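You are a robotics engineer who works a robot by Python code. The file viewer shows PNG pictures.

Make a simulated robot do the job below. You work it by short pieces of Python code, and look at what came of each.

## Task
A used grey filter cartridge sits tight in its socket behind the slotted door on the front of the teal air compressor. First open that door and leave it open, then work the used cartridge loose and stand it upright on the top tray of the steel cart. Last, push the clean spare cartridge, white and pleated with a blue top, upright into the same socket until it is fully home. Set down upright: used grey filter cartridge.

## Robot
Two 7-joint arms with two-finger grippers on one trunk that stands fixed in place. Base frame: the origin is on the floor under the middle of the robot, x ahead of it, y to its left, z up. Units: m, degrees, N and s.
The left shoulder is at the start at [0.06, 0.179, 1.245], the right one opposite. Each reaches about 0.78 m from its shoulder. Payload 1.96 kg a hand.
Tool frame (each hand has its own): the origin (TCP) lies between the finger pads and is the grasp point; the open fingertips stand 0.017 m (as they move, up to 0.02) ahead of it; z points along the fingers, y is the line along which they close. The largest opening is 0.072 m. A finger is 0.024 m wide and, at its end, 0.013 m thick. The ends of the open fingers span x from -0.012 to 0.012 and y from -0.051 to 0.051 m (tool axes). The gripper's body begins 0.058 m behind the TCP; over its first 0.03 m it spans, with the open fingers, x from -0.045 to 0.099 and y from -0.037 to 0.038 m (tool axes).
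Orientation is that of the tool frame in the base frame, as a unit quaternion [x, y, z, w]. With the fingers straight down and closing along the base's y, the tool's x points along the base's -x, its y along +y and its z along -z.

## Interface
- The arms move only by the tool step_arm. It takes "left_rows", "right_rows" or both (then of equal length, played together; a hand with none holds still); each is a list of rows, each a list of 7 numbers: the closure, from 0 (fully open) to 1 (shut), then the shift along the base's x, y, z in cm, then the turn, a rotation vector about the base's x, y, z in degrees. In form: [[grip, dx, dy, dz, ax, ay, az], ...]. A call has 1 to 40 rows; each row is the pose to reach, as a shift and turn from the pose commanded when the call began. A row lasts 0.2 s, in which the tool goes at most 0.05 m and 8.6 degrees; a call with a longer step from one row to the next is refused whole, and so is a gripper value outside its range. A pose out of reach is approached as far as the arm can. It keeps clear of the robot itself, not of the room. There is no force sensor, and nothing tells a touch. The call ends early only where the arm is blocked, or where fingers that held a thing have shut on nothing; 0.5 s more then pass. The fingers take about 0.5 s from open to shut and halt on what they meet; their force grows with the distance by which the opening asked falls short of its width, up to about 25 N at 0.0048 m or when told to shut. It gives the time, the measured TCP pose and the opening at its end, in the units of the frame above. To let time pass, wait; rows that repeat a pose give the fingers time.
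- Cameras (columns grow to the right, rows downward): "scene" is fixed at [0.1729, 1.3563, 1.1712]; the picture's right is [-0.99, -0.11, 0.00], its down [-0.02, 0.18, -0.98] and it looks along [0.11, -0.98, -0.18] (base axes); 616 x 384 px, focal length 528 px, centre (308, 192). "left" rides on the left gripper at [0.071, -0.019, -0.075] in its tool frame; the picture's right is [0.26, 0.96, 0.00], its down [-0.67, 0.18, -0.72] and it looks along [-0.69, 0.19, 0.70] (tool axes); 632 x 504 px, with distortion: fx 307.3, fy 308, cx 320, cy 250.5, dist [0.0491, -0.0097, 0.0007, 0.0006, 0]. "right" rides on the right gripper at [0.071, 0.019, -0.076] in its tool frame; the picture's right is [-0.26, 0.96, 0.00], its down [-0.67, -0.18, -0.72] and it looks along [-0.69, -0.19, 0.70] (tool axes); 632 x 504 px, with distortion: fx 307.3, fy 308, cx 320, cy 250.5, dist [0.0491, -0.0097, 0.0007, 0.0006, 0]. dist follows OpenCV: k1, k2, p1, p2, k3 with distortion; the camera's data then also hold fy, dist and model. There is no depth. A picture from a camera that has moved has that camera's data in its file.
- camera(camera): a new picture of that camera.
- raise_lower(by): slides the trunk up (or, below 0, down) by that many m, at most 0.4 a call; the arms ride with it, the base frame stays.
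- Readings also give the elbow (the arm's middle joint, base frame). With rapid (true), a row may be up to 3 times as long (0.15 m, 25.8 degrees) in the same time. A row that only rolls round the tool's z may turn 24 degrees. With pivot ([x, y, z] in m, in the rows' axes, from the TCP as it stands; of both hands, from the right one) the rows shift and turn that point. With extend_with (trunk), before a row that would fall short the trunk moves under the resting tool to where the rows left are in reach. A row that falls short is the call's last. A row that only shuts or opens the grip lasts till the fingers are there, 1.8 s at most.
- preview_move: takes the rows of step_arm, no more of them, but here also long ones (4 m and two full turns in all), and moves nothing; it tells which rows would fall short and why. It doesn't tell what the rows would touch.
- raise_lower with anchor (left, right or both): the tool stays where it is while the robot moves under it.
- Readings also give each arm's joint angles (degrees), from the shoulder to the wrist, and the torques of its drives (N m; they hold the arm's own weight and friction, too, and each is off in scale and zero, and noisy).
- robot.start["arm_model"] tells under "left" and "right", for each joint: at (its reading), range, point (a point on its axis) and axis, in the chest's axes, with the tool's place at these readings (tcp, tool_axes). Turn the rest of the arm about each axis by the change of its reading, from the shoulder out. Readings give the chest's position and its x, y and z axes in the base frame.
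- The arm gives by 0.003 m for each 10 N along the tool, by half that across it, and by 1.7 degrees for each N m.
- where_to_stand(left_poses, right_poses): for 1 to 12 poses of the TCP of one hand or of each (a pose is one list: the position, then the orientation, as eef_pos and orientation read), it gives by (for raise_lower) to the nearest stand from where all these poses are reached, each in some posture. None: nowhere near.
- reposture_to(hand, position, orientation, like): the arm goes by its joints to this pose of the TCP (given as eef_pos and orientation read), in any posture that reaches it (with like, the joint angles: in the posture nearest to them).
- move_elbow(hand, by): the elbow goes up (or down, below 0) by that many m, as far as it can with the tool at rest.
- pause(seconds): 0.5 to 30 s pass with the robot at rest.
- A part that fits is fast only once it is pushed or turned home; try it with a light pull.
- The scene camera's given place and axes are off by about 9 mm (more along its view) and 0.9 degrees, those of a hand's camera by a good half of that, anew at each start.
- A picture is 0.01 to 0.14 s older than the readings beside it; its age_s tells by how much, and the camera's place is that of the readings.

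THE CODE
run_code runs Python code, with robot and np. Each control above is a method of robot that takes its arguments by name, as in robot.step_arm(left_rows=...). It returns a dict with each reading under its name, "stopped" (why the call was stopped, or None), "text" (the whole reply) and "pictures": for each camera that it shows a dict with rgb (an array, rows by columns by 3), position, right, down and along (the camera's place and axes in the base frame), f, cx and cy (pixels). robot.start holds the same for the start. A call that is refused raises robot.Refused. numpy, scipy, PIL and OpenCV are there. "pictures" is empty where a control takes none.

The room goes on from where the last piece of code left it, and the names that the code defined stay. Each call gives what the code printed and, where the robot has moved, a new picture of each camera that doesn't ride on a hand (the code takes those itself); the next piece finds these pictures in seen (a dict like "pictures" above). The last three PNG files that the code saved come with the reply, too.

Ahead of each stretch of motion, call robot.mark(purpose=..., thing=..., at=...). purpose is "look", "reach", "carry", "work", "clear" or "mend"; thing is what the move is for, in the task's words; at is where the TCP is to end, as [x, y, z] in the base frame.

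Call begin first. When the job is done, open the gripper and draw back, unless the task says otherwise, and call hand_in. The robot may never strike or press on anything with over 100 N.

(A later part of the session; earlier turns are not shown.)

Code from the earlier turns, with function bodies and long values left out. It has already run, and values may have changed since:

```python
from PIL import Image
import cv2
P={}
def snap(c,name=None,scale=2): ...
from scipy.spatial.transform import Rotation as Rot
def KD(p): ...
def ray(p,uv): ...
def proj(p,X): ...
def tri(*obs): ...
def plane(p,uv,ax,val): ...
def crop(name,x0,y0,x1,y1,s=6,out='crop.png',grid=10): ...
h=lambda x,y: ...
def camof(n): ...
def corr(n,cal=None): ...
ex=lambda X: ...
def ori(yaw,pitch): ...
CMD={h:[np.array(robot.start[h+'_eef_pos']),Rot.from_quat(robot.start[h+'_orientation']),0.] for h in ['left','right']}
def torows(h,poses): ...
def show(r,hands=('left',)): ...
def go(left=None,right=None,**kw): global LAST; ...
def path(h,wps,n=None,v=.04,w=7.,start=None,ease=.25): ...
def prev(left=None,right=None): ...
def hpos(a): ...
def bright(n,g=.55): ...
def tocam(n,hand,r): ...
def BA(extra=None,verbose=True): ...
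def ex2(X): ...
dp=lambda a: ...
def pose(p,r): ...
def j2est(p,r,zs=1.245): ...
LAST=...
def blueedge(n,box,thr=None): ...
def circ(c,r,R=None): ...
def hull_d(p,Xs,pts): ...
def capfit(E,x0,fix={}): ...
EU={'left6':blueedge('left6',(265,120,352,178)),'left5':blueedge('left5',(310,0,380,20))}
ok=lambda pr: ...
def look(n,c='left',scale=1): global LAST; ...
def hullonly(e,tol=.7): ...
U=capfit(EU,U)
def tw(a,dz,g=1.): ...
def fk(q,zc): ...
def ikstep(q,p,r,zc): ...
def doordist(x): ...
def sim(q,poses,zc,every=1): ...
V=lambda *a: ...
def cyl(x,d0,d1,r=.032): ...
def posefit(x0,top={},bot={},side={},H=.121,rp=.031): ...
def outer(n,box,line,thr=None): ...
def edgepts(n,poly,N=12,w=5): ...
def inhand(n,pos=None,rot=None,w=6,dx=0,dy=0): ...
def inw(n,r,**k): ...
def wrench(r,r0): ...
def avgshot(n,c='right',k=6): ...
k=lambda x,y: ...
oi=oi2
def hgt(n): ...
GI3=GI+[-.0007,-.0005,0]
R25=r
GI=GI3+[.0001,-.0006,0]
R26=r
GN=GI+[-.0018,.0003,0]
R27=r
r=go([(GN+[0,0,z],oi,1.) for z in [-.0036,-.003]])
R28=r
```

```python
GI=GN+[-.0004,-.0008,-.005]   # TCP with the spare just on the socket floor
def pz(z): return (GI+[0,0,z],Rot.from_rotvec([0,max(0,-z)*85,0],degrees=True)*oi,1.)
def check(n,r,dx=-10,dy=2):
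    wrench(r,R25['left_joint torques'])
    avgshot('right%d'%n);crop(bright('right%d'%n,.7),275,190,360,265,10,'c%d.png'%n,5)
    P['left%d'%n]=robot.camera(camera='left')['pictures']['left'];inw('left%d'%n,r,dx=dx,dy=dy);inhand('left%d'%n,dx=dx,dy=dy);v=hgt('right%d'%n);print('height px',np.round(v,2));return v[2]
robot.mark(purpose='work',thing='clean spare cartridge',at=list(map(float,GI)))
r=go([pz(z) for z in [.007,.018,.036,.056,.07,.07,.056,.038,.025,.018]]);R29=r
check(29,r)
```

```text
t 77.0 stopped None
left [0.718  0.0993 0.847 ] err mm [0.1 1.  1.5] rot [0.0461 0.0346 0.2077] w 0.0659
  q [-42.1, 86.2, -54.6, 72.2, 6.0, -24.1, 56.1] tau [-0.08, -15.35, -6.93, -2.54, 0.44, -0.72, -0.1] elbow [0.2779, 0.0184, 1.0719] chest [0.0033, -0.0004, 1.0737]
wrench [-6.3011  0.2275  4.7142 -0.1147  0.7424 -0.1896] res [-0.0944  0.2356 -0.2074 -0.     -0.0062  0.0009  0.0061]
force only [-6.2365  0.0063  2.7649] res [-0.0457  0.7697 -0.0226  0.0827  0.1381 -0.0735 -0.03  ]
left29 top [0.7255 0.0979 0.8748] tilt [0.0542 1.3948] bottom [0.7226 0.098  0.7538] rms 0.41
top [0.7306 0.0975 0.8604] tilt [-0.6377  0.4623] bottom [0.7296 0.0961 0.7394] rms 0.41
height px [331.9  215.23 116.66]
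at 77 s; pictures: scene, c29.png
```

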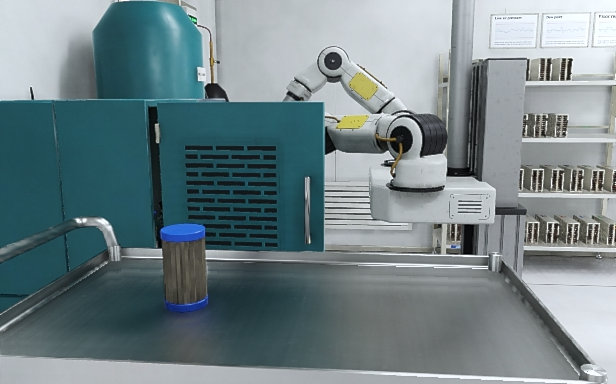

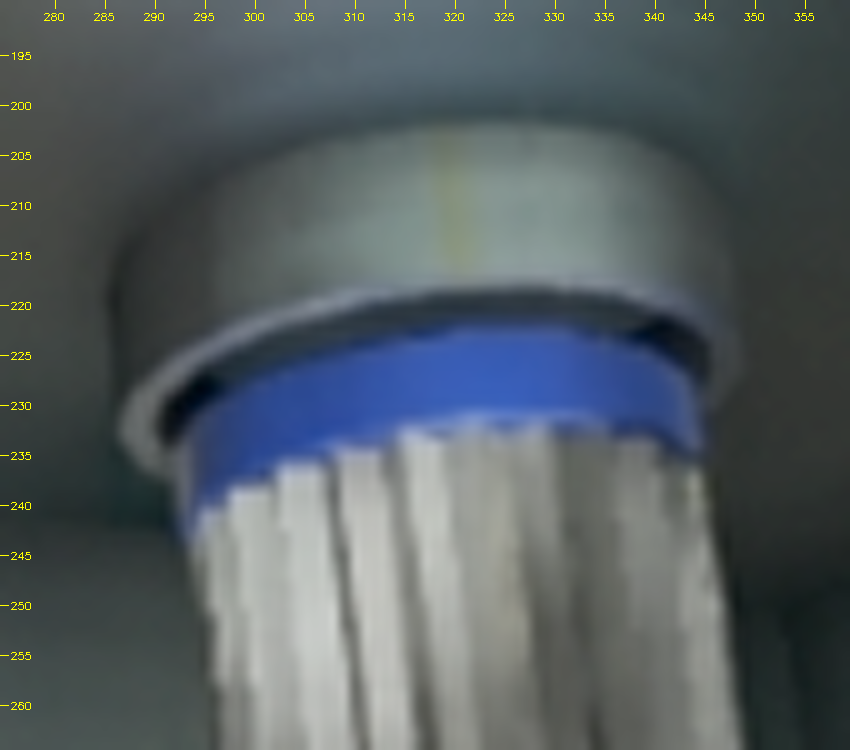

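```python
r=go([pz(z) for z in [.015,.012,.009,.006,.003,.0005,-.002,-.004,-.005]]);R30=r
h30=check(30,r)
if h30<100:
    r=go([pz(z) for z in [-.003,-.001,.0005,.0015]]);R31=r
    check(31,r)
```

```text
t 79.0 stopped None
left [0.7182 0.0995 0.8282] err mm [0.3 1.2 5.7] rot [-0.0476 -0.5494  0.142 ] w 0.0659
  q [-41.3, 89.8, -54.9, 69.1, 9.6, -23.7, 55.0] tau [-1.08, -8.56, -1.49, -1.08, -0.4, 0.27, -0.06] elbow [0.2801, 0.0235, 1.0541] chest [0.0029, -0.001, 1.0741]
wrench [-5.8116  1.5552 17.9182 -0.0178  0.7213 -0.0519] res [-0.0336  0.0851 -0.077  -0.     -0.002   0.0005  0.0022]
force only [-5.5561  1.7324 15.7025] res [ 0.1538  0.746   0.1896  0.1267  0.1397 -0.1252  0.0093]
left30 Traceback (most recent call last):
  File "code54", line 2, in <module>
    h30=check(30,r)
  File "code53", line 6, in check
    P['left%d'%n]=robot.camera(camera='left')['pictures']['left'];inw('left%d'%n,r,dx=dx,dy=dy);inhand('left%d'%n,dx=dx,dy=dy);v=hgt('right%d'%n);print('height px',np.round(v,2));return v[2]
                                                                  ~~~^^^^^^^^^^^^^^^^^^^^^^^^^^
  File "code39", line 9, in inw
    def inw(n,r,**k): print(n,end=' ');return inhand(n,r['left_eef_pos'],Rot.from_quat(r['left_orientation']),**k)
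                                              ~~~~~~^^^^^^^^^^^^^^^^^^^^^^^^^^^^^^^^^^^^^^^^^^^^^^^^^^^^^^^^^^^^^^
  File "code39", line 6, in inhand
    sd=np.r_[edgepts(n,[(263.5,4),(244,160)],w=4),edgepts(n,[(553+dx,4),(467+dx/3,184)],w=7)]
       ~~~~~^^^^^^^^^^^^^^^^^^^^^^^^^^^^^^^^^^^^^^^^^^^^^^^^^^^^^^^^^^^^^^^^^^^^^^^^^^^^^^^^^
ValueError: all the input arrays must have same number of dimensions, but the array at index 0 has 2 dimension(s) and the array at index 1 has 1 dimension(s)
at 79 s; pictures: scene, c30.png
```

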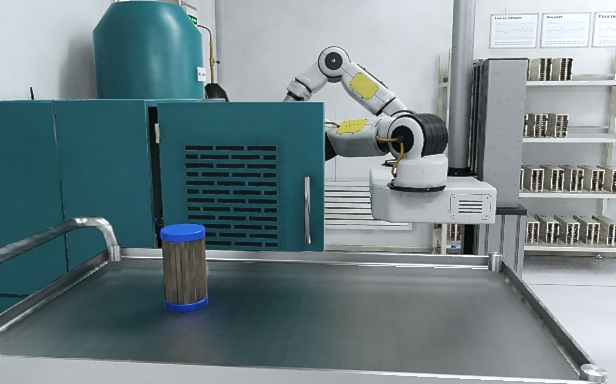

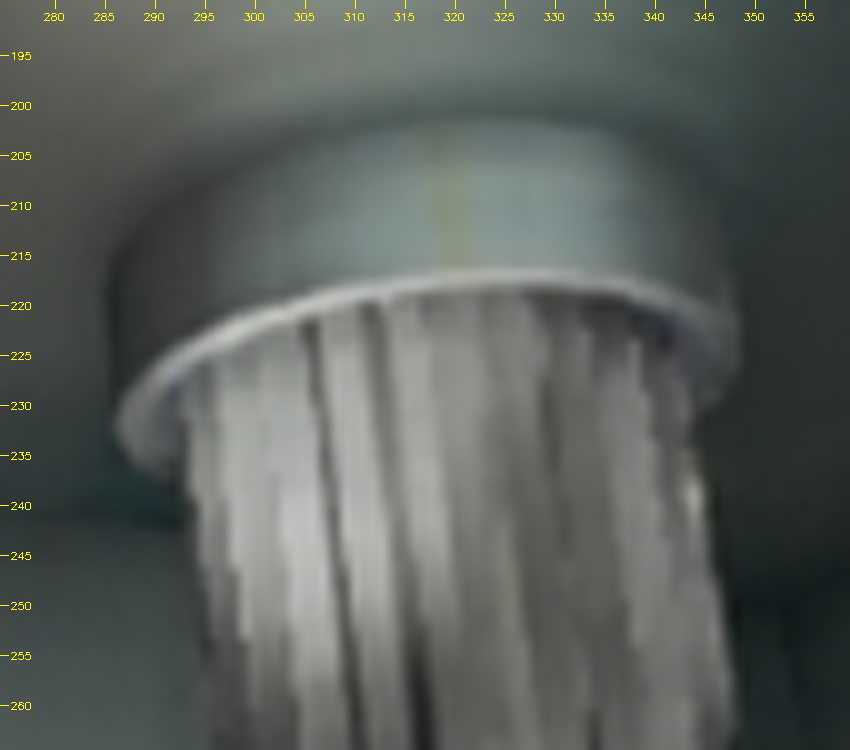

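```python
def check(n,r,dx=-14,dy=2):
    wrench(r,R25['left_joint torques'])
    avgshot('right%d'%n);crop(bright('right%d'%n,.7),275,190,360,265,10,'c%d.png'%n,5)
    P['left%d'%n]=robot.camera(camera='left')['pictures']['left']
    try: inw('left%d'%n,r,dx=dx,dy=dy);inhand('left%d'%n,dx=dx,dy=dy)
    except Exception as e: print('nofit')
    v=hgt('right%d'%n);print('height px',np.round(v,2));return v[2]
h30=check(30,R30)
if h30<100:
    r=go([pz(z) for z in [-.003,-.001,.0005,.0015]]);R31=r
    check(31,r)
```

```text
wrench [-5.8116  1.5552 17.9182 -0.0178  0.7213 -0.0519] res [-0.0336  0.0851 -0.077  -0.     -0.002   0.0005  0.0022]
force only [-5.5561  1.7324 15.7025] res [ 0.1538  0.746   0.1896  0.1267  0.1397 -0.1252  0.0093]
left30 top [0.7258 0.0981 0.8562] tilt [-0.0375  1.1996] bottom [0.7233 0.098  0.7352] rms 0.38
top [0.7307 0.0975 0.8606] tilt [-0.6367  0.4259] bottom [0.7298 0.0962 0.7396] rms 0.38
height px [316.21 217.29  98.91]
t 80.2 stopped None
left [0.7189 0.0989 0.8297] err mm [1.  0.6 0.7] rot [-0.0188  0.034   0.302 ] w 0.0659
  q [-41.5, 89.0, -54.6, 70.0, 8.9, -23.9, 55.0] tau [-0.18, -16.22, -6.73, -2.04, 0.4, -0.77, -0.05] elbow [0.2799, 0.0185, 1.0596] chest [0.004, 0.0002, 1.0739]
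wrench [-1.3509 -0.3927  1.7432  0.0472  0.3614  0.0679] res [ 0.0453 -0.1134  0.1018  0.      0.0027 -0.0007 -0.003 ]
force only [-1.2979 -0.0291  0.5306] res [ 0.2195  0.2926  0.2763  0.1157  0.0716 -0.0967  0.02  ]
left31 top [0.7264 0.0975 0.8576] tilt [0.0028 1.1597] bottom [0.724  0.0975 0.7366] rms 0.37
top [0.7305 0.0975 0.8605] tilt [-0.6234  0.2286] bottom [0.7301 0.0962 0.7395] rms 0.37
height px [317.66 217.   100.66]
at 80 s; pictures: scene, c30.png, c31.png
```

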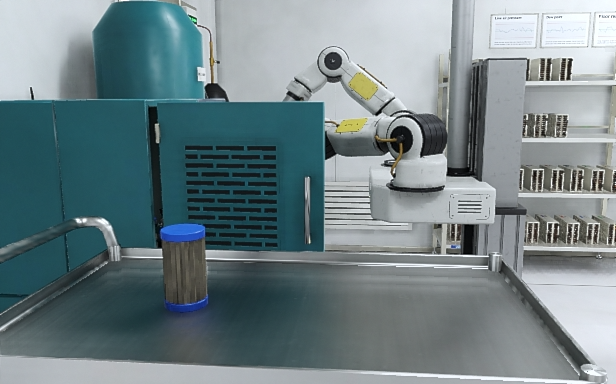

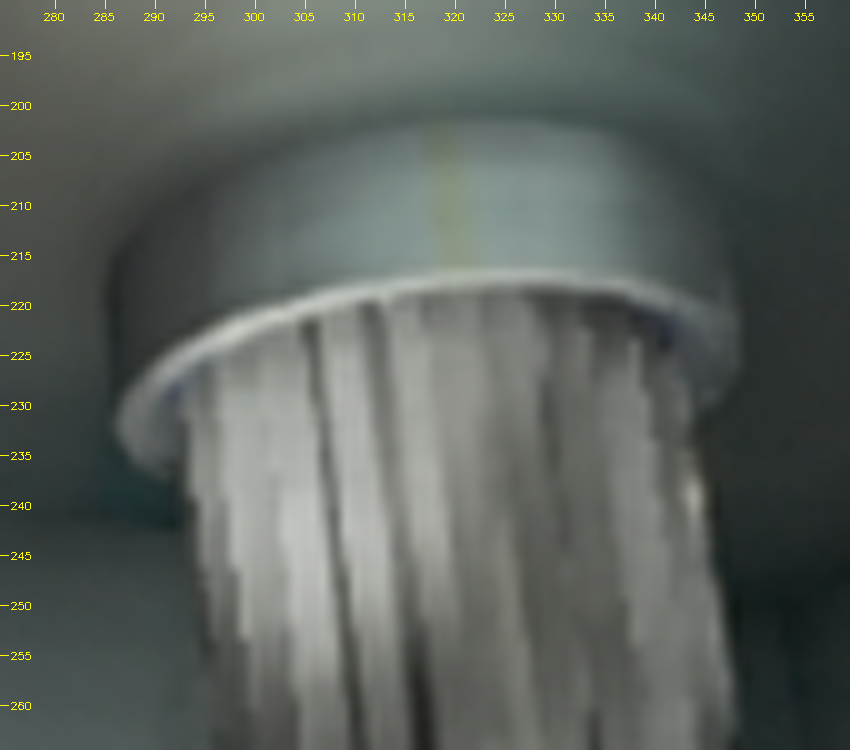

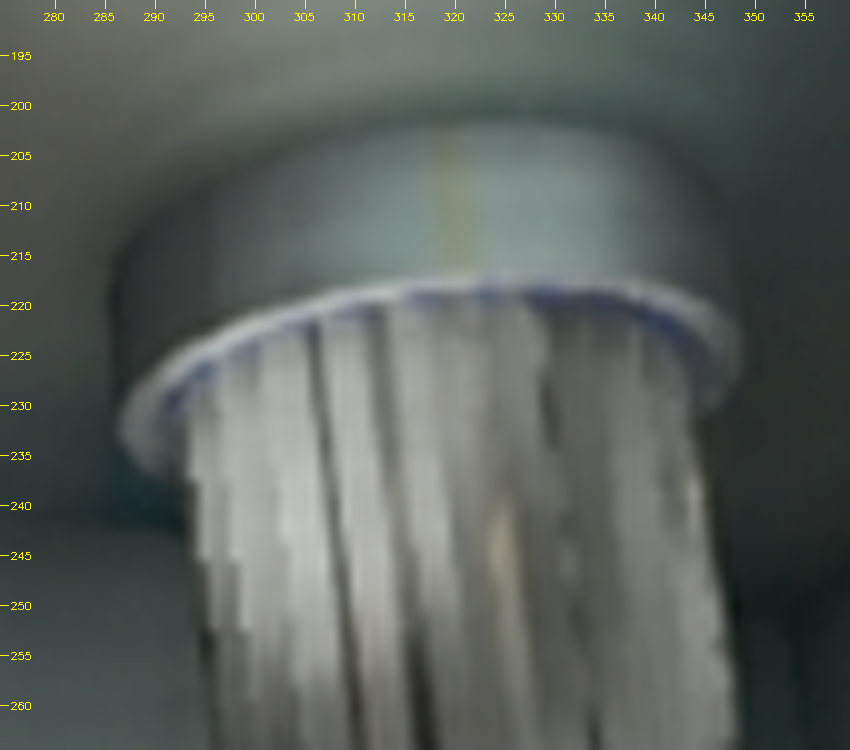

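```python
op=ori(0,30);TP=V(.7265-.011,.0982,.8775)
robot.mark(purpose='work',thing='clean spare cartridge',at=list(map(float,TP)))
rows=[pz(-.0003),(GI,oi,0.),(GI+[-.008,0,.008],oi,0.),(GI+[-.012,0,.032],ori(0,23),0.),(GI+[-.010,0,.056],ori(0,27),0.),(TP+[-.002,0,.014],op,0.),(TP+[0,0,.014],op,1.),(TP+[0,0,.012],op,1.),(TP+[0,0,.009],op,1.)]
if ok(prev(rows+[(TP-[0,0,.02],op,1.)])):
    r=go(rows);R32=r
    avgshot('right32');crop(bright('right32',.7),260,180,410,390,5,'c1.png',10);look('left32',scale=1);print(hgt('right32'))
```

```text
every row is in reach
t 82.7 stopped None
left [0.7153 0.0989 0.8876] err mm [-0.2  0.7  1.1] rot [0.0839 0.0978 0.3132] w 0.0002
  q [-35.0, 68.9, -41.2, 75.0, -22.2, -15.0, 62.4] tau [-0.19, -15.82, -4.78, -4.0, 0.12, -0.46, -0.04] elbow [0.2837, 0.048, 1.1481] chest [0.0038, 0.0003, 1.0744]
(np.float64(318.7727102706982), np.float64(217.6221672611354), np.float64(101.15054300956282))
at 83 s; pictures: scene, c1.png, left32.png
```

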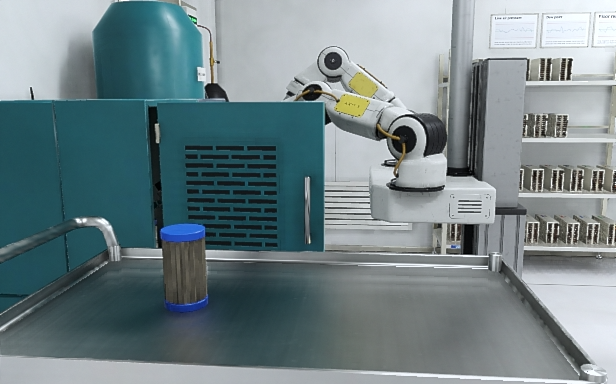

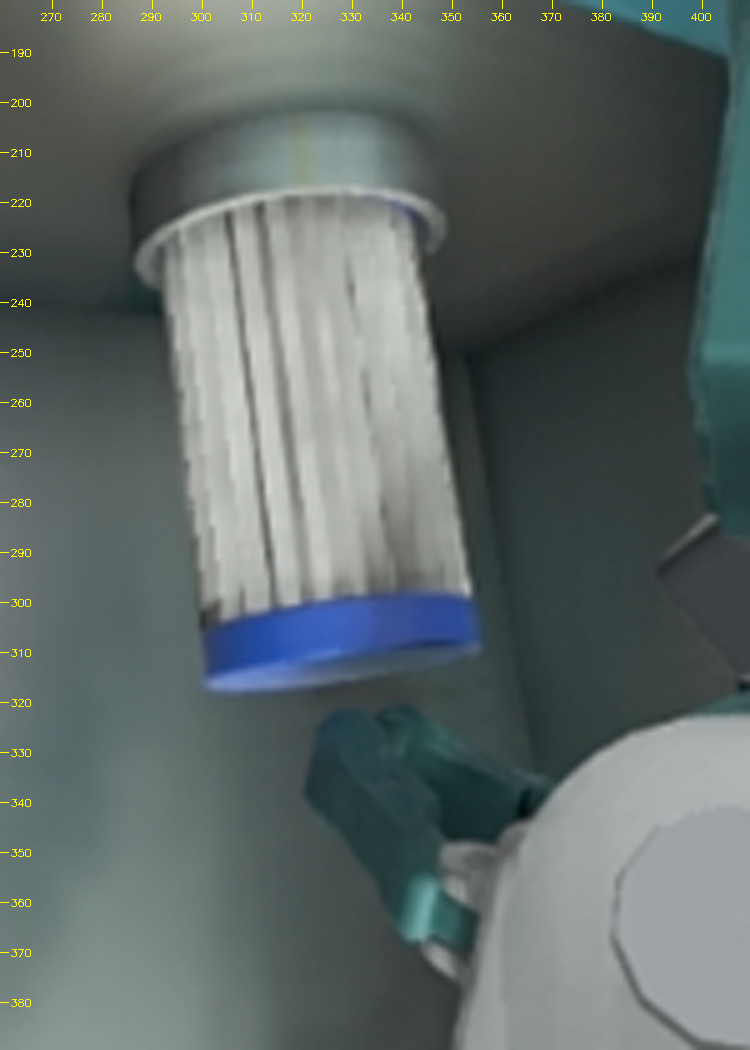

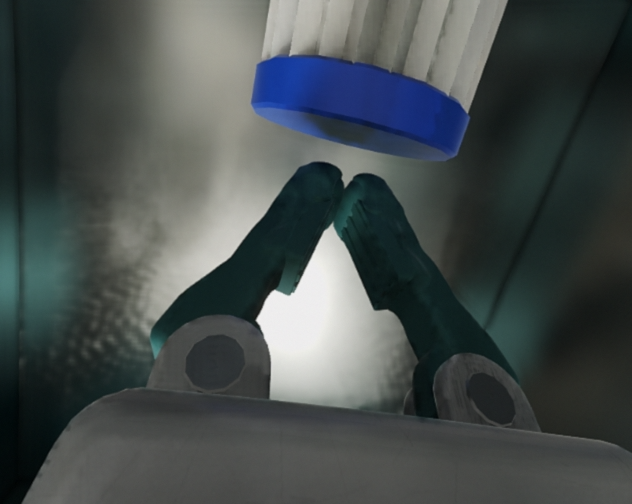

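```python
def hg2(n):
    im=P[n]['rgb'].astype(float);b=im[...,2]-.5*(im[...,0]+im[...,1]);t=[]
    for x in range(312,345):
        c=b[294:310,x];i=np.where(c>.5*c.max())[0][0];t.append(294+i-(c[i]-.5*c.max())/(c[i]-c[i-1]))
    g=im.mean(2);rr=[]
    for x in range(314,332):
        d=np.diff(g[214:219,x]);w=np.maximum(d,0)**2;rr.append(214.5+(w*np.arange(4)).sum()/w.sum())
    return np.round([np.mean(t),np.mean(rr),np.mean(t)-np.mean(rr)],2)
print(hg2('right32'))
TP=V(.7215,.0982,.8775)
r=go([(TP+[0,0,z],op,1.) for z in [.005,.001,-.003,-.007,-.010]]);wrench(r,R32['left_joint torques'])
F=(r['left_joint torques'][1]-R32['left_joint torques'][1])/.587;print('F',F)
if not r['stopped'] and 12<F<38:
    zz=-min(.020,.010*48/F)
    r=go([(TP+[0,0,z],op,1.) for z in np.linspace(-.010,zz,4)[1:]]);wrench(r,R32['left_joint torques'])
R33=r
avgshot('right33',k=3);crop(bright('right33',.7),260,180,410,390,5,'c1.png',10);look('left33',scale=1);print(hg2('right33'))
```

```text
[299.77 216.77  82.99]
t 83.9 stopped None
left [0.7219 0.0991 0.8758] err mm [0.4 0.9 8.3] rot [-0.1146 -0.6696  0.1985] w 0.0002
  q [-34.0, 72.4, -41.6, 71.2, -20.1, -14.9, 62.3] tau [-1.16, -5.4, 0.64, 1.02, -0.51, 0.77, -0.06] elbow [0.2951, 0.049, 1.1317] chest [0.001, -0.0001, 1.0754]
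wrench [ 1.266   1.6107 17.8163 -0.1691  0.3897 -0.2512] res [-0.0411  0.0618 -0.0785  0.     -0.0056 -0.001   0.003 ]
force only [ 1.127   1.0192 17.221 ] res [-0.1925  0.1433 -0.0943 -0.0724  0.0577  0.0372 -0.0209]
F 17.75127768313458
t 84.8 stopped None
left [0.7215 0.0989 0.8754] err mm [ 0.   0.7 17.9] rot [-0.1146 -1.5934  0.1985] w 0.0002
  q [-34.5, 73.9, -42.9, 70.5, -18.0, -15.5, 62.1] tau [-2.65, 7.72, 8.0, 6.54, -1.4, 2.08, -0.03] elbow [0.2925, 0.0463, 1.1254] chest [-0.0016, -0.0015, 1.0753]
wrench [ 0.9185  3.771  40.6667 -0.1529  0.6319 -0.2744] res [-0.1273  0.202  -0.2488  0.     -0.0169 -0.0028  0.0092]
force only [-0.0408  3.275  39.8358] res [-0.2577  0.3611 -0.2462  0.0454  0.1062  0.0002  0.008 ]
[298.16 215.98  82.19]
at 85 s; pictures: scene, c1.png, left33.png
```

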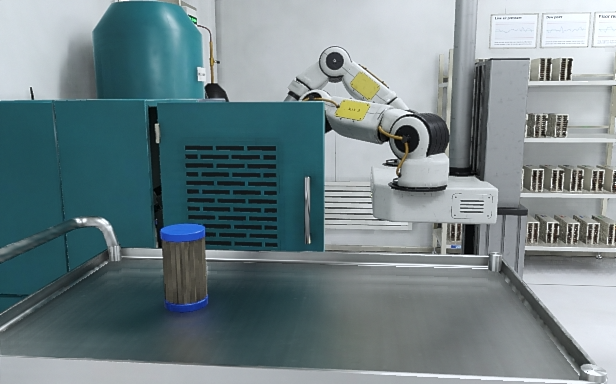

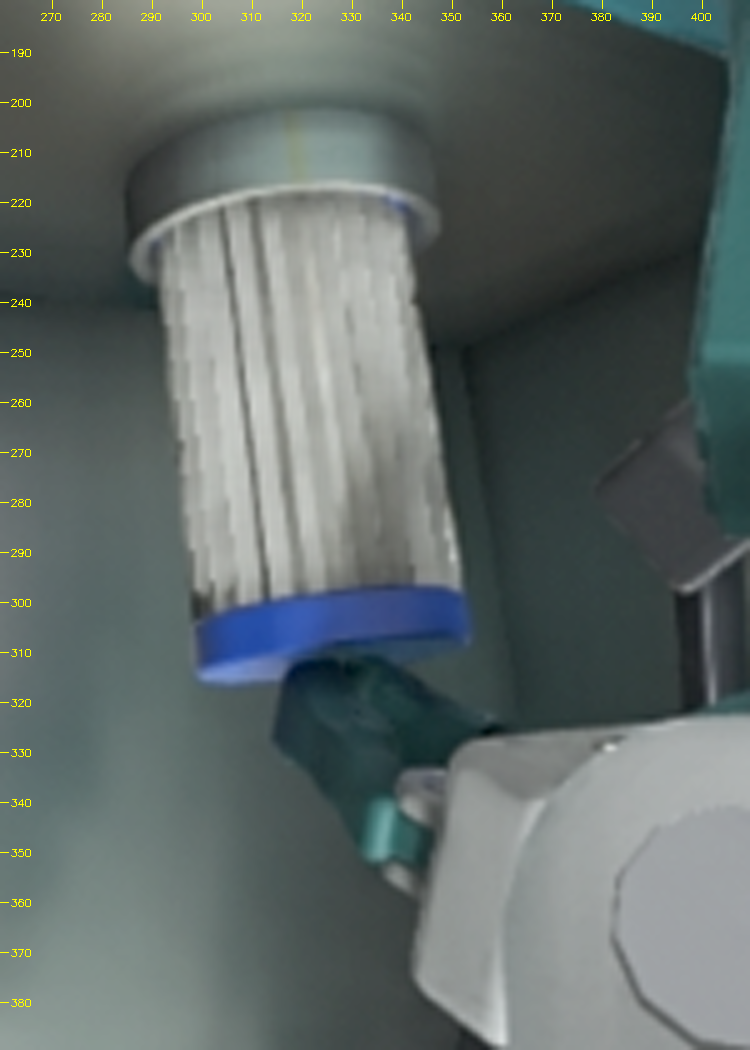

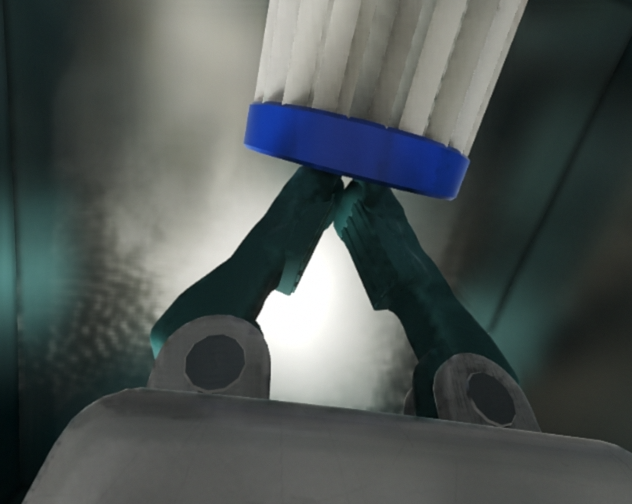

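```python
r=go([(TP+[0,0,z],op,1.) for z in [-.023,-.0255]]);wrench(r,R32['left_joint torques'])
avgshot('right34',k=2);print(hg2('right34'))
if not r['stopped']:
    r=go([(TP+[0,0,z],op,1.) for z in [-.018,-.009,.001,.008]]+[(TP+[-.004,.0005,.009],ori(0,28),0.)]);R35=r
    avgshot('right35',k=4);crop(bright('right35',.7),260,180,410,390,5,'c1.png',10);look('left35',scale=1);print(hg2('right35'))
    for n in ['left32','left35']:
        e=hullonly(blueedge(n,(230,30,500,200),20));capfit({n:e},U,{3:.032,4:.011})
```

```text
t 85.4 stopped None
left [0.7214 0.0989 0.8753] err mm [-0.1  0.7 23.3] rot [-0.1566 -2.0061  0.042 ] w 0.0002
  q [-34.8, 74.5, -43.5, 70.3, -17.0, -15.9, 62.0] tau [-3.57, 13.19, 11.84, 9.15, -1.89, 2.72, -0.02] elbow [0.2921, 0.0465, 1.1264] chest [-0.0029, -0.0016, 1.0753]
wrench [ 3.7537  4.8262 49.5584 -0.0925  0.536  -0.2024] res [-0.0383  0.0623 -0.0756  0.     -0.0049 -0.0008  0.0028]
force only [ 2.7574  4.5167 48.8684] res [-0.1208  0.2113 -0.0536  0.0824  0.1111 -0.0138  0.0175]
[297.62 215.64  81.98]
t 87.4 stopped None
left [0.7188 0.0995 0.8873] err mm [1.3 0.8 0.8] rot [ 0.1375 -0.1635  0.2164] w 0.0721
  q [-36.6, 71.0, -44.0, 75.1, -16.9, -17.1, 60.6] tau [-0.26, -15.3, -5.17, -4.02, 0.23, -0.55, -0.09] elbow [0.2877, 0.0401, 1.1404] chest [0.0026, 0.0007, 1.0749]
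[299.56 216.65  82.91]
fit [0.724  0.0979 0.8584 0.032  0.011 ] rms 0.8305325209890986
fit [0.7248 0.098  0.8598 0.032  0.011 ] rms 0.9453616606525989
at 87 s; pictures: scene, c1.png, left35.png
```

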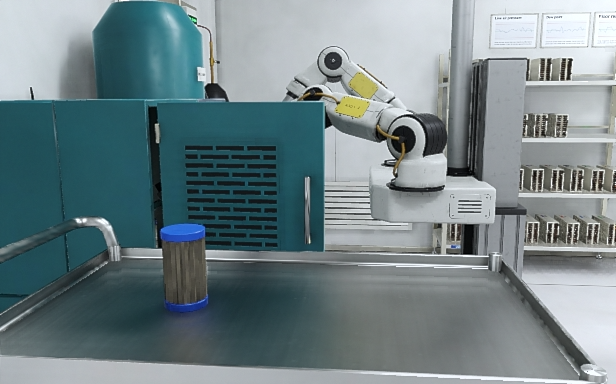

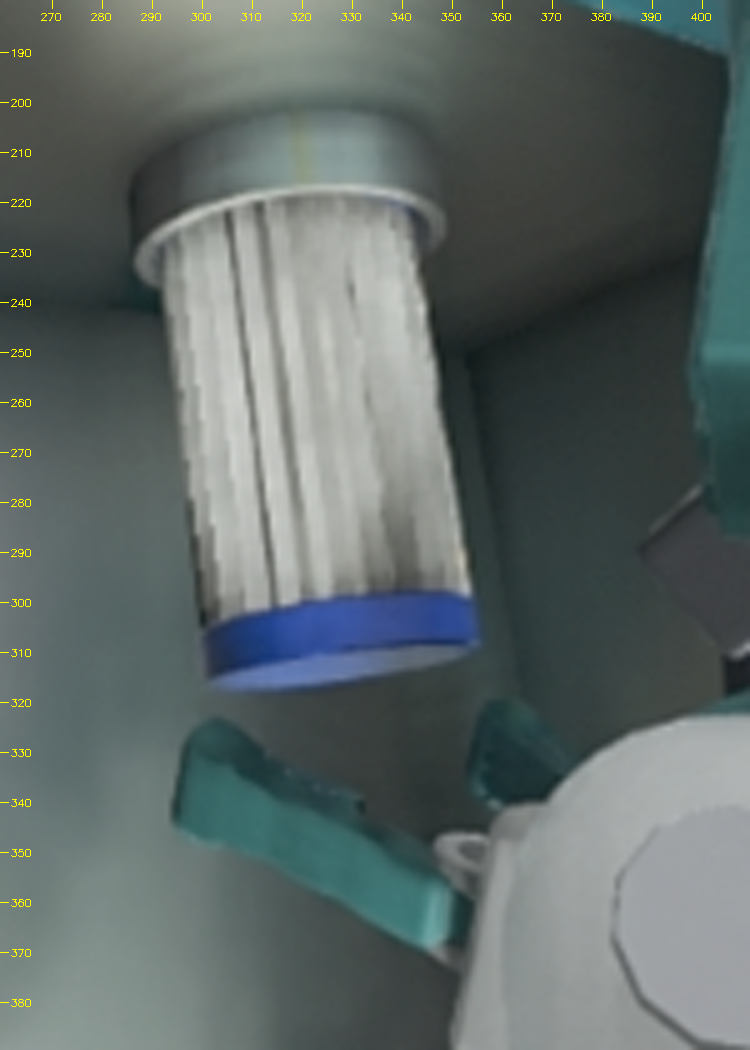

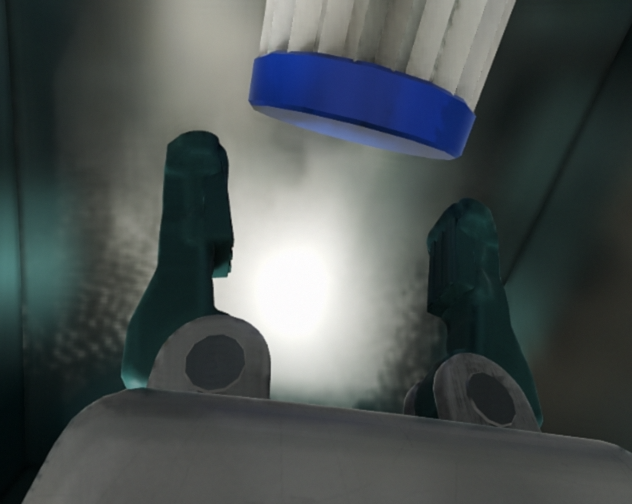

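```python
GT=GI+[.001,0,.008]
r=go([(GI+[-.009,0,.056],ori(0,26),0.),(GI+[-.010,0,.035],ori(0,23),0.),(GI+[-.007,0,.015],oi,0.),(GT,oi,0.),(GT,oi,1.)]);R36=r
avgshot('right36');print(hgt('right36'));crop(bright('right36',.7),275,190,360,265,10,'c1.png',5)
r=go([(GT+[0,0,z],oi,1.) for z in [.001,.002]]);R37=r;wrench(r,R36['left_joint torques'])
avgshot('right37');print(hgt('right37'));crop(bright('right37',.7),275,190,360,265,10,'c2.png',5)
look('left37')
```

```text
t 89.7 stopped None
left [0.7199 0.0995 0.8358] err mm [1.  1.2 0.3] rot [ 0.0169 -0.1239  0.0475] w 0.0667
  q [-42.2, 88.9, -55.9, 70.4, 7.6, -23.8, 57.3] tau [-1.1, -14.83, -6.15, -2.16, 0.27, -0.72, -0.04] elbow [0.2781, 0.0183, 1.0581] chest [0.0025, 0.0008, 1.0745]
(np.float64(316.7229651686124), np.float64(217.48656362446633), np.float64(99.23640154414608))
t 90.4 stopped None
left [0.7192 0.0991 0.8369] err mm [ 0.3  0.8 -0.6] rot [-0.0479 -0.2839  0.141 ] w 0.0667
  q [-42.1, 88.5, -55.8, 70.7, 7.1, -23.9, 57.4] tau [-0.38, -16.18, -6.84, -1.98, 0.39, -0.62, -0.02] elbow [0.2777, 0.0179, 1.0585] chest [0.0028, 0.0006, 1.0744]
wrench [ 0.3126 -0.9035 -2.7668  0.0174 -0.3365 -0.038 ] res [ 0.1107 -0.2896  0.2538  0.      0.0072 -0.0013 -0.0075]
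force only [ 0.3617 -1.1665 -1.8415] res [-0.0198 -0.6015  0.1796 -0.1014 -0.0304  0.0725  0.0201]
(np.float64(317.820191694516), np.float64(217.42007753660792), np.float64(100.40011415790806))
at 90 s; pictures: scene, c1.png, c2.png, left37.png
```

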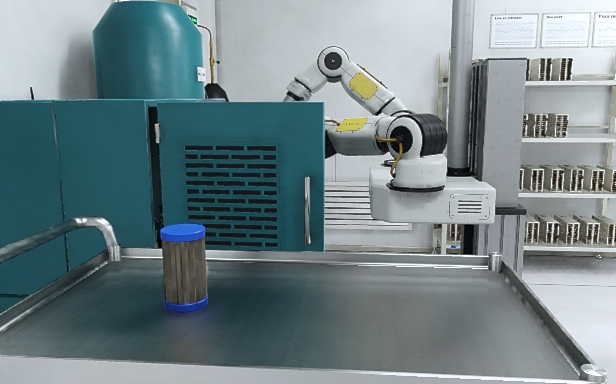

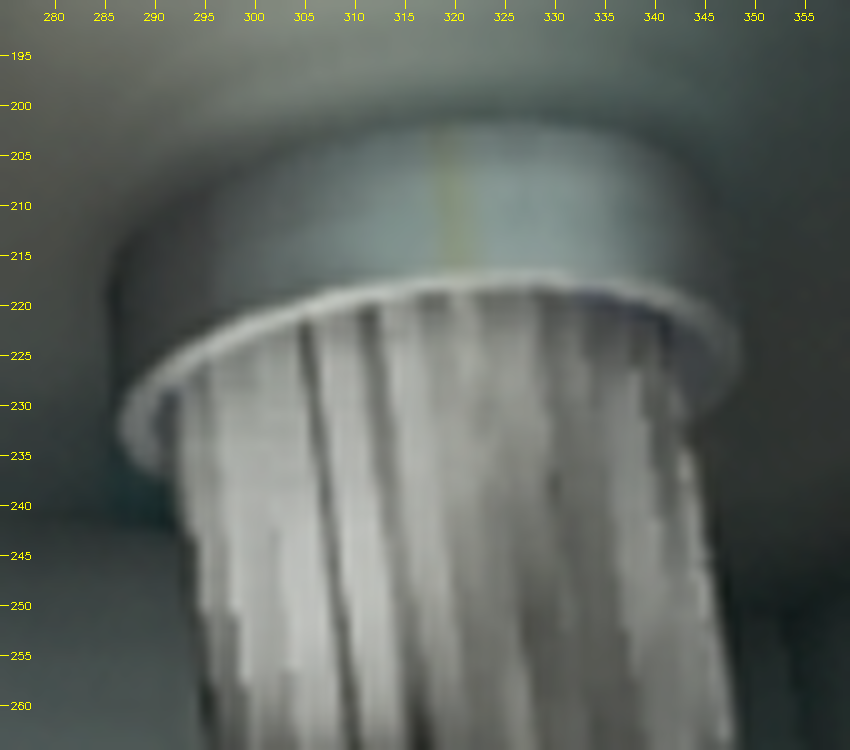

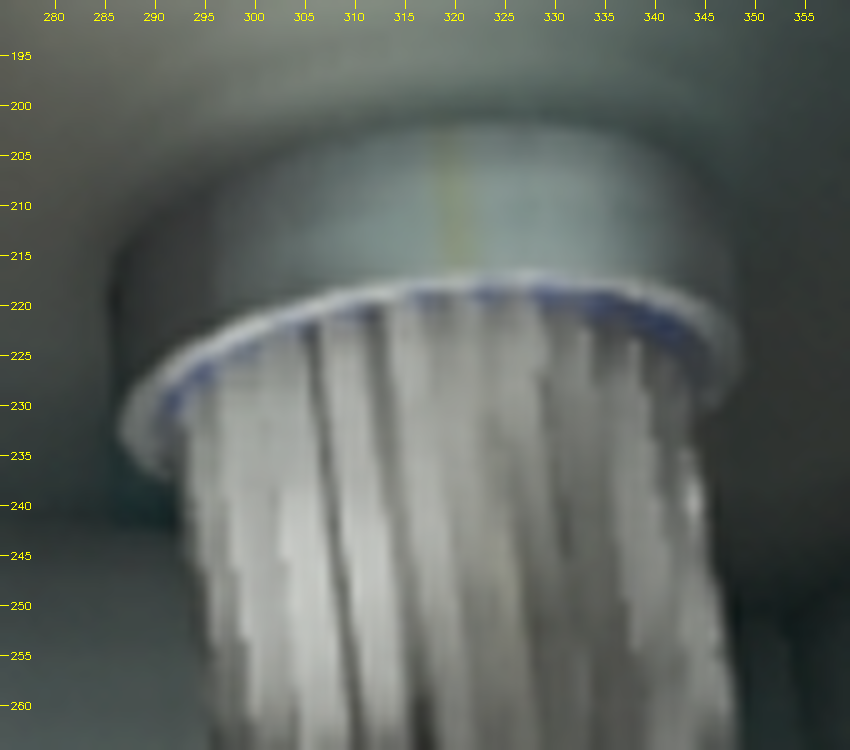

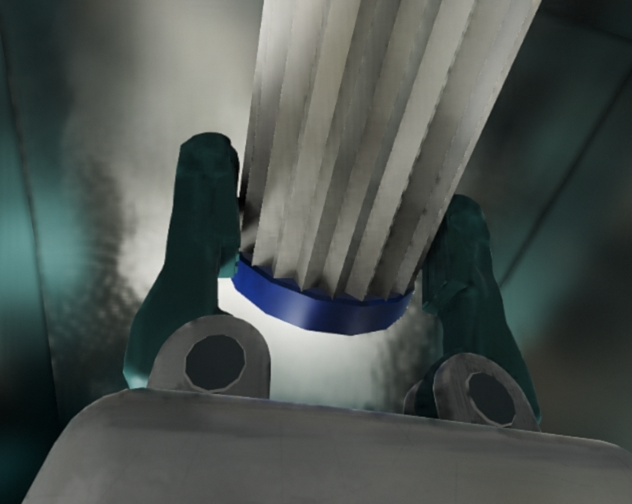

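```python
x37=inhand('left37',CMD['left'][0],CMD['left'][1],dx=-12,dy=-17)
AX2=V(x37[0]-.0005,GT[1],GT[2])
def tz(a,dz,g=1.):
    Rz=Rot.from_euler('z',a,degrees=True);return (AX2+Rz.apply(GT-AX2)+[0,0,dz],Rz*Rot.from_rotvec([0,max(0,-dz)*85,0],degrees=True)*oi,g)
rows=[tz(6,.003),tz(12,.003),tz(14,0),tz(14,-.004),tz(9,-.005),tz(2,-.005),tz(-5,-.005),tz(-12,-.005),tz(-18,-.005)]
sim(LAST['left_joint angles'],rows,1.075,2)
if ok(prev(rows)):
    robot.mark(purpose='work',thing='clean spare cartridge',at=list(map(float,GT)))
    r=go(rows);R38=r
    avgshot('right38',k=3);print(hgt('right38'));crop(bright('right38',.7),275,190,360,265,10,'c1.png',5)
    r=go([tz(-18,z) for z in [-.002,.0005,.002]]);R39=r
    avgshot('right39');print(hgt('right39'));crop(bright('right39',.7),275,190,360,265,10,'c2.png',5)
    look('left39')
```

```text
top [0.7251 0.0966 0.8571] tilt [0.2844 1.0134] bottom [0.7229 0.0972 0.7362] rms 0.72
1 [0.719 0.098 0.838] [-44  92 -60  68  16 -16  56] elb [0.27 0.01 1.05] door [0.18  0.173 0.164 0.183] 0.0
3 [0.719 0.097 0.836] [-48  99 -70  63  28  -3  59] elb [0.26 0.   1.02] door [0.184 0.198 0.175 0.184] 0.0
5 [0.719 0.097 0.83 ] [-45  95 -63  65  22 -11  56] elb [0.27 0.01 1.04] door [0.181 0.183 0.169 0.184] 0.0
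7 [0.719 0.099 0.83 ] [-38  88 -53  69   0 -29  58] elb [0.29 0.03 1.06] door [0.168 0.139 0.139 0.182] 0.0
9 [0.719 0.1   0.83 ] [-32  88 -51  67 -14 -42  62] elb [0.3  0.06 1.06] door [0.154 0.099 0.099 0.181] 0.0
every row is in reach
t 92.7 stopped None
left [0.72   0.1028 0.8341] err mm [0.8227 2.7489 3.6   ] rot [-0.2631 -0.4283  0.6356] w 0.0664
  q [-32.2, 86.3, -50.5, 68.5, -14.1, -42.5, 60.4] tau [-2.05, -8.27, -1.13, -0.5, -1.19, 0.08, -0.22] elbow [0.3023, 0.0552, 1.0713] chest [0.0023, 0.0004, 1.0753]
(np.float64(316.47678713460755), np.float64(217.52490577995005), np.float64(98.9518813546575))
t 93.5 stopped None
left [0.719  0.1014 0.8368] err mm [-0.1773  1.3489 -0.7   ] rot [ 0.1886  0.1202 -0.007 ] w 0.0664
  q [-32.6, 85.6, -50.5, 69.7, -14.7, -43.1, 60.2] tau [-1.43, -16.72, -5.48, -3.94, 0.89, -1.19, 0.09] elbow [0.303, 0.0545, 1.0738] chest [0.0026, 0.0002, 1.0738]
(np.float64(317.81799373076507), np.float64(217.7251338560289), np.float64(100.09285987473618))
at 94 s; pictures: scene, c1.png, c2.png, left39.png
```

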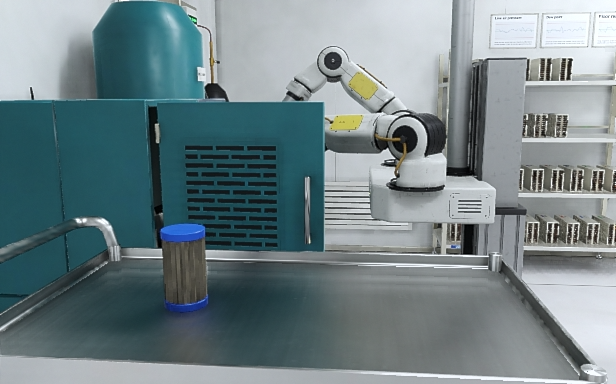

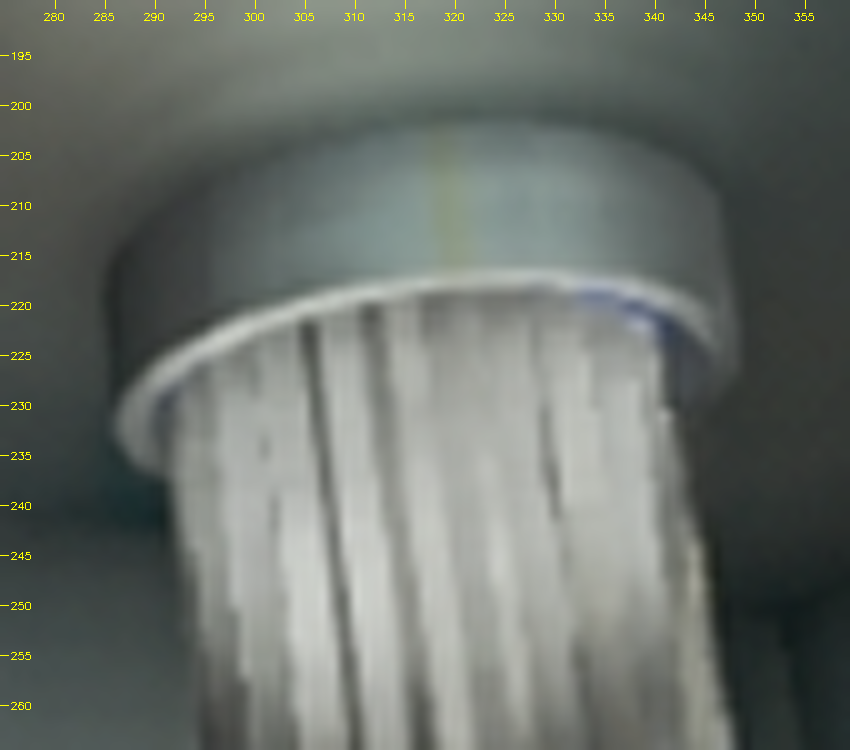

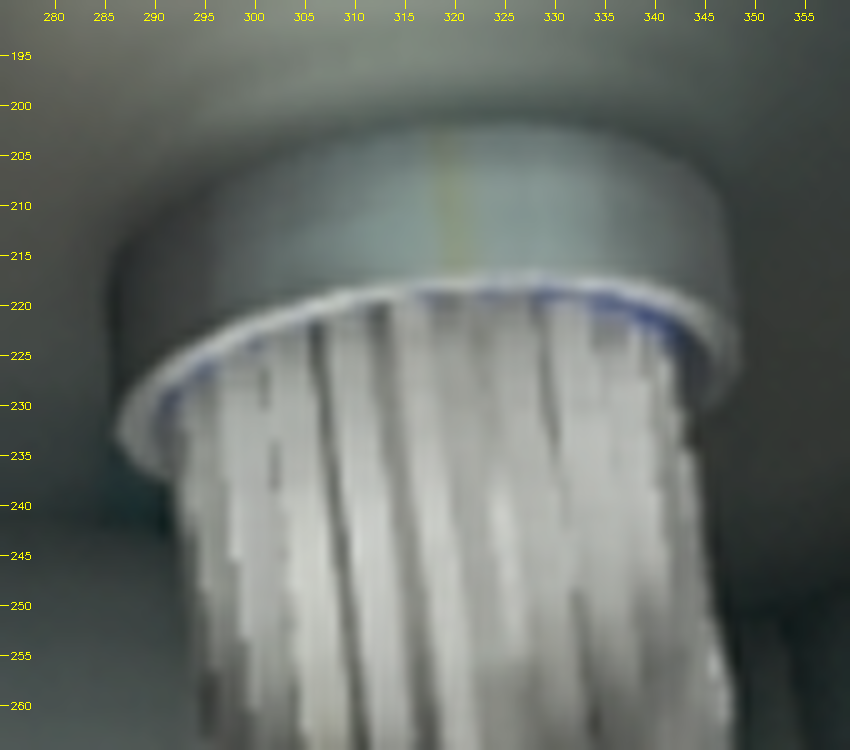

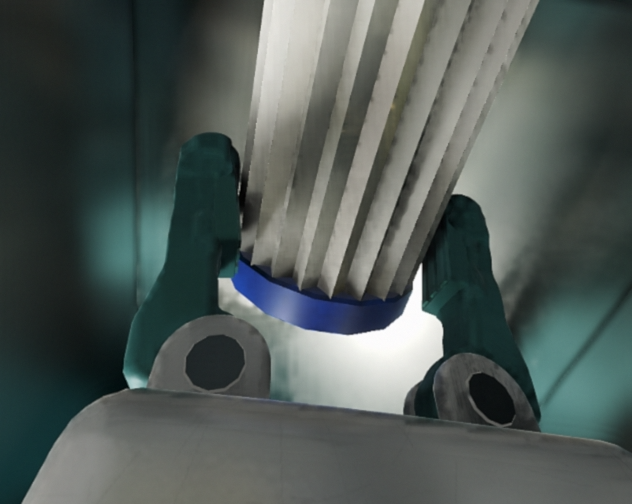

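```python
r=go([tz(a,z) for a,z in [(-17,.007),(-14,.017),(-10,.03),(-6,.04),(-3,.04),(0,.03),(0,.022),(0,.018)]]);R40=r
avgshot('right40');print(hgt('right40'));crop(bright('right40',.7),275,190,360,265,10,'c1.png',5)
look('left40');inw('left40',R40,dx=-14,dy=-17)
```

```text
t 95.7 stopped None
left [0.7181 0.0995 0.8532] err mm [-0.8  1.2 -0.3] rot [ 0.0527  0.1313 -0.2049] w 0.0664
  q [-41.9, 84.7, -53.9, 72.8, 4.3, -24.0, 56.2] tau [-0.62, -16.55, -6.93, -2.62, 0.37, -0.68, -0.08] elbow [0.2789, 0.0188, 1.079] chest [0.0024, -0.0001, 1.0739]
(np.float64(331.090633382208), np.float64(215.06286177609712), np.float64(116.02777160611089))
left40 top [0.7249 0.0977 0.8732] tilt [0.3994 1.1042] bottom [0.7226 0.0985 0.7522] rms 0.71
at 96 s; pictures: scene, c1.png, left40.png
```

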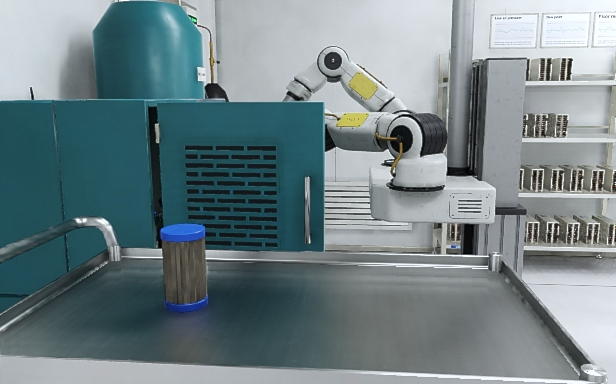

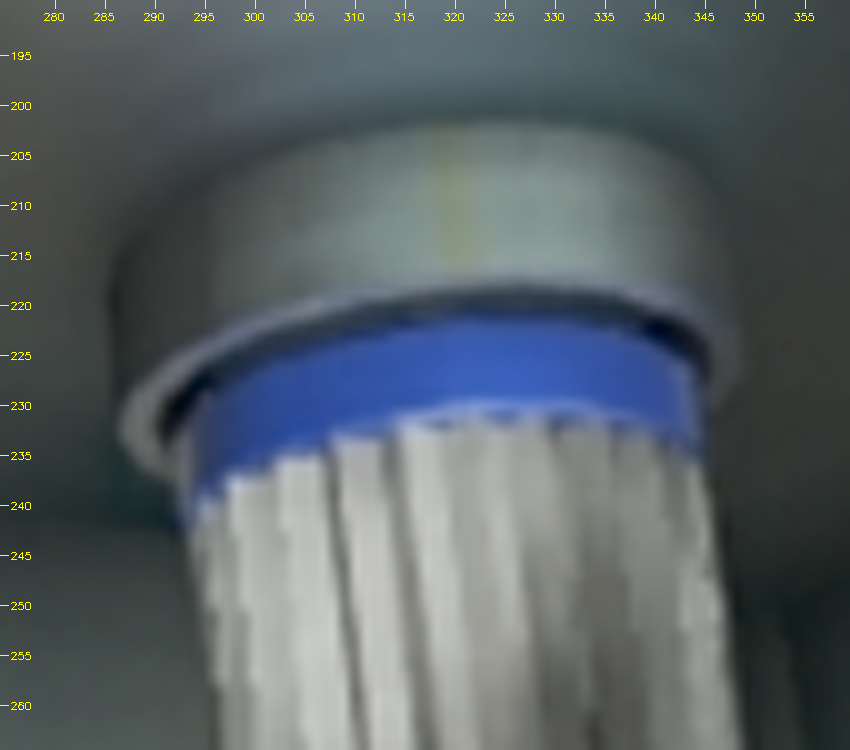

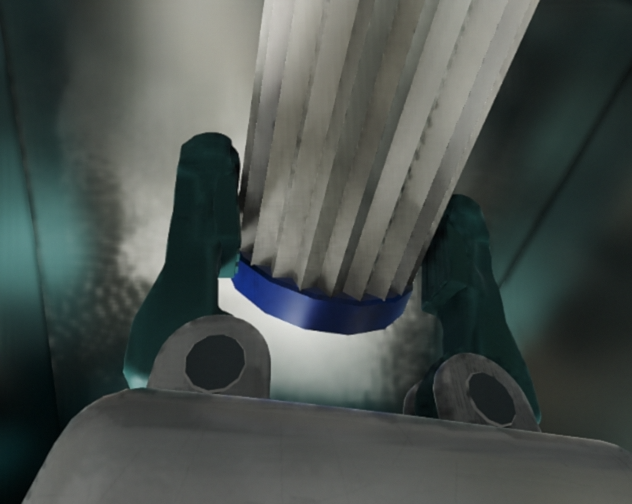

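```python
r=go([tz(0,z) for z in [.015,.011,.007,.003,0,-.003,-.006,-.008]]);R41=r
wrench(r,R40['left_joint torques'])
avgshot('right41',k=2);h41=hgt('right41')[2];print(h41)
if h41<99.6:
    END=V(.53,.10,.94)
    b=(GT+[-.055,0,0],oi,0.)
    Lp=[tz(0,-.002),tz(0,-.002,0.)]+path('left',[b],n=3,start=tz(0,-.002,0.),ease=.6)+path('left',[(END,ori(0,48),0)],start=b,v=.035,w=6)
    Rp=[tuple(CMD['right'])]*2+path('right',[(V(.45,-.20,.92),ori(45,64),0)],n=len(Lp)-2)
    if ok(prev(Lp,Rp)):
        robot.mark(purpose='clear',thing='clean spare cartridge',at=list(map(float,END)))
        r=go(Lp,Rp)
        look('left42',scale=2);look('scene42','scene',2)
        capfit({'left42':blueedge('left42',(262,118,356,184))},U,{3:.032,4:.011});capfit({'left6':EU['left6']},U,{3:.032,4:.011})
        a=np.hstack([P['left6']['rgb'][:185,260:390],P['left42']['rgb'][:185,260:390]]);Image.fromarray(cv2.resize(a,None,fx=5,fy=5,interpolation=cv2.INTER_CUBIC)).save('c1.png')
```

```text
t 97.5 stopped None
left [0.7186 0.0991 0.8358] err mm [-0.3  0.8  8.3] rot [-0.2367 -0.9631  0.0124] w 0.0656
  q [-41.6, 89.4, -55.7, 69.4, 7.8, -23.8, 57.1] tau [-0.8, -4.84, 0.86, 0.22, -0.86, 0.97, -0.13] elbow [0.2817, 0.0211, 1.0585] chest [-0.0003, -0.0008, 1.0752]
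wrench [-1.9881  0.1792 22.5698 -0.0037  0.4944  0.1481] res [-0.0547  0.1424 -0.1273 -0.     -0.0034  0.0007  0.0037]
force only [-2.0669  0.8378 21.1586] res [ 0.2242  0.6643 -0.0331  0.196   0.0256 -0.1399 -0.0511]
98.73206856195603
every row is in reach
t 100.6 stopped None
left [0.5306 0.1004 0.9412] err mm [0.6 0.4 1.2] rot [-0.1069 -0.3053 -0.041 ] w 0.0722
  q [-47.3, 27.9, -38.3, 120.8, -43.4, -6.5, 63.7] tau [-0.34, -9.83, -2.09, -4.66, -0.04, -0.3, -0.04] elbow [0.1767, 0.0842, 1.3] chest [0.0027, -0.001, 1.0745]
right [ 0.4504 -0.2014  0.9194] err mm [ 0.4 -1.4 -0.6] rot [-0.1282 -0.1725 -0.2888] w 0.0719
  q [30.8, 20.6, 18.5, 123.1, 35.4, 27.8, -89.3] tau [-0.72, -9.12, 0.42, -4.31, 0.17, -0.12, -0.01] elbow [0.1719, -0.2332, 1.3164] chest [0.0027, -0.001, 1.0745]
fit [0.729  0.0995 0.8584 0.032  0.011 ] rms 0.2251341094810464
fit [0.7283 0.0976 0.8594 0.032  0.011 ] rms 0.26040064793252804
at 101 s; pictures: scene, left42.png, scene42.png, c1.png
```

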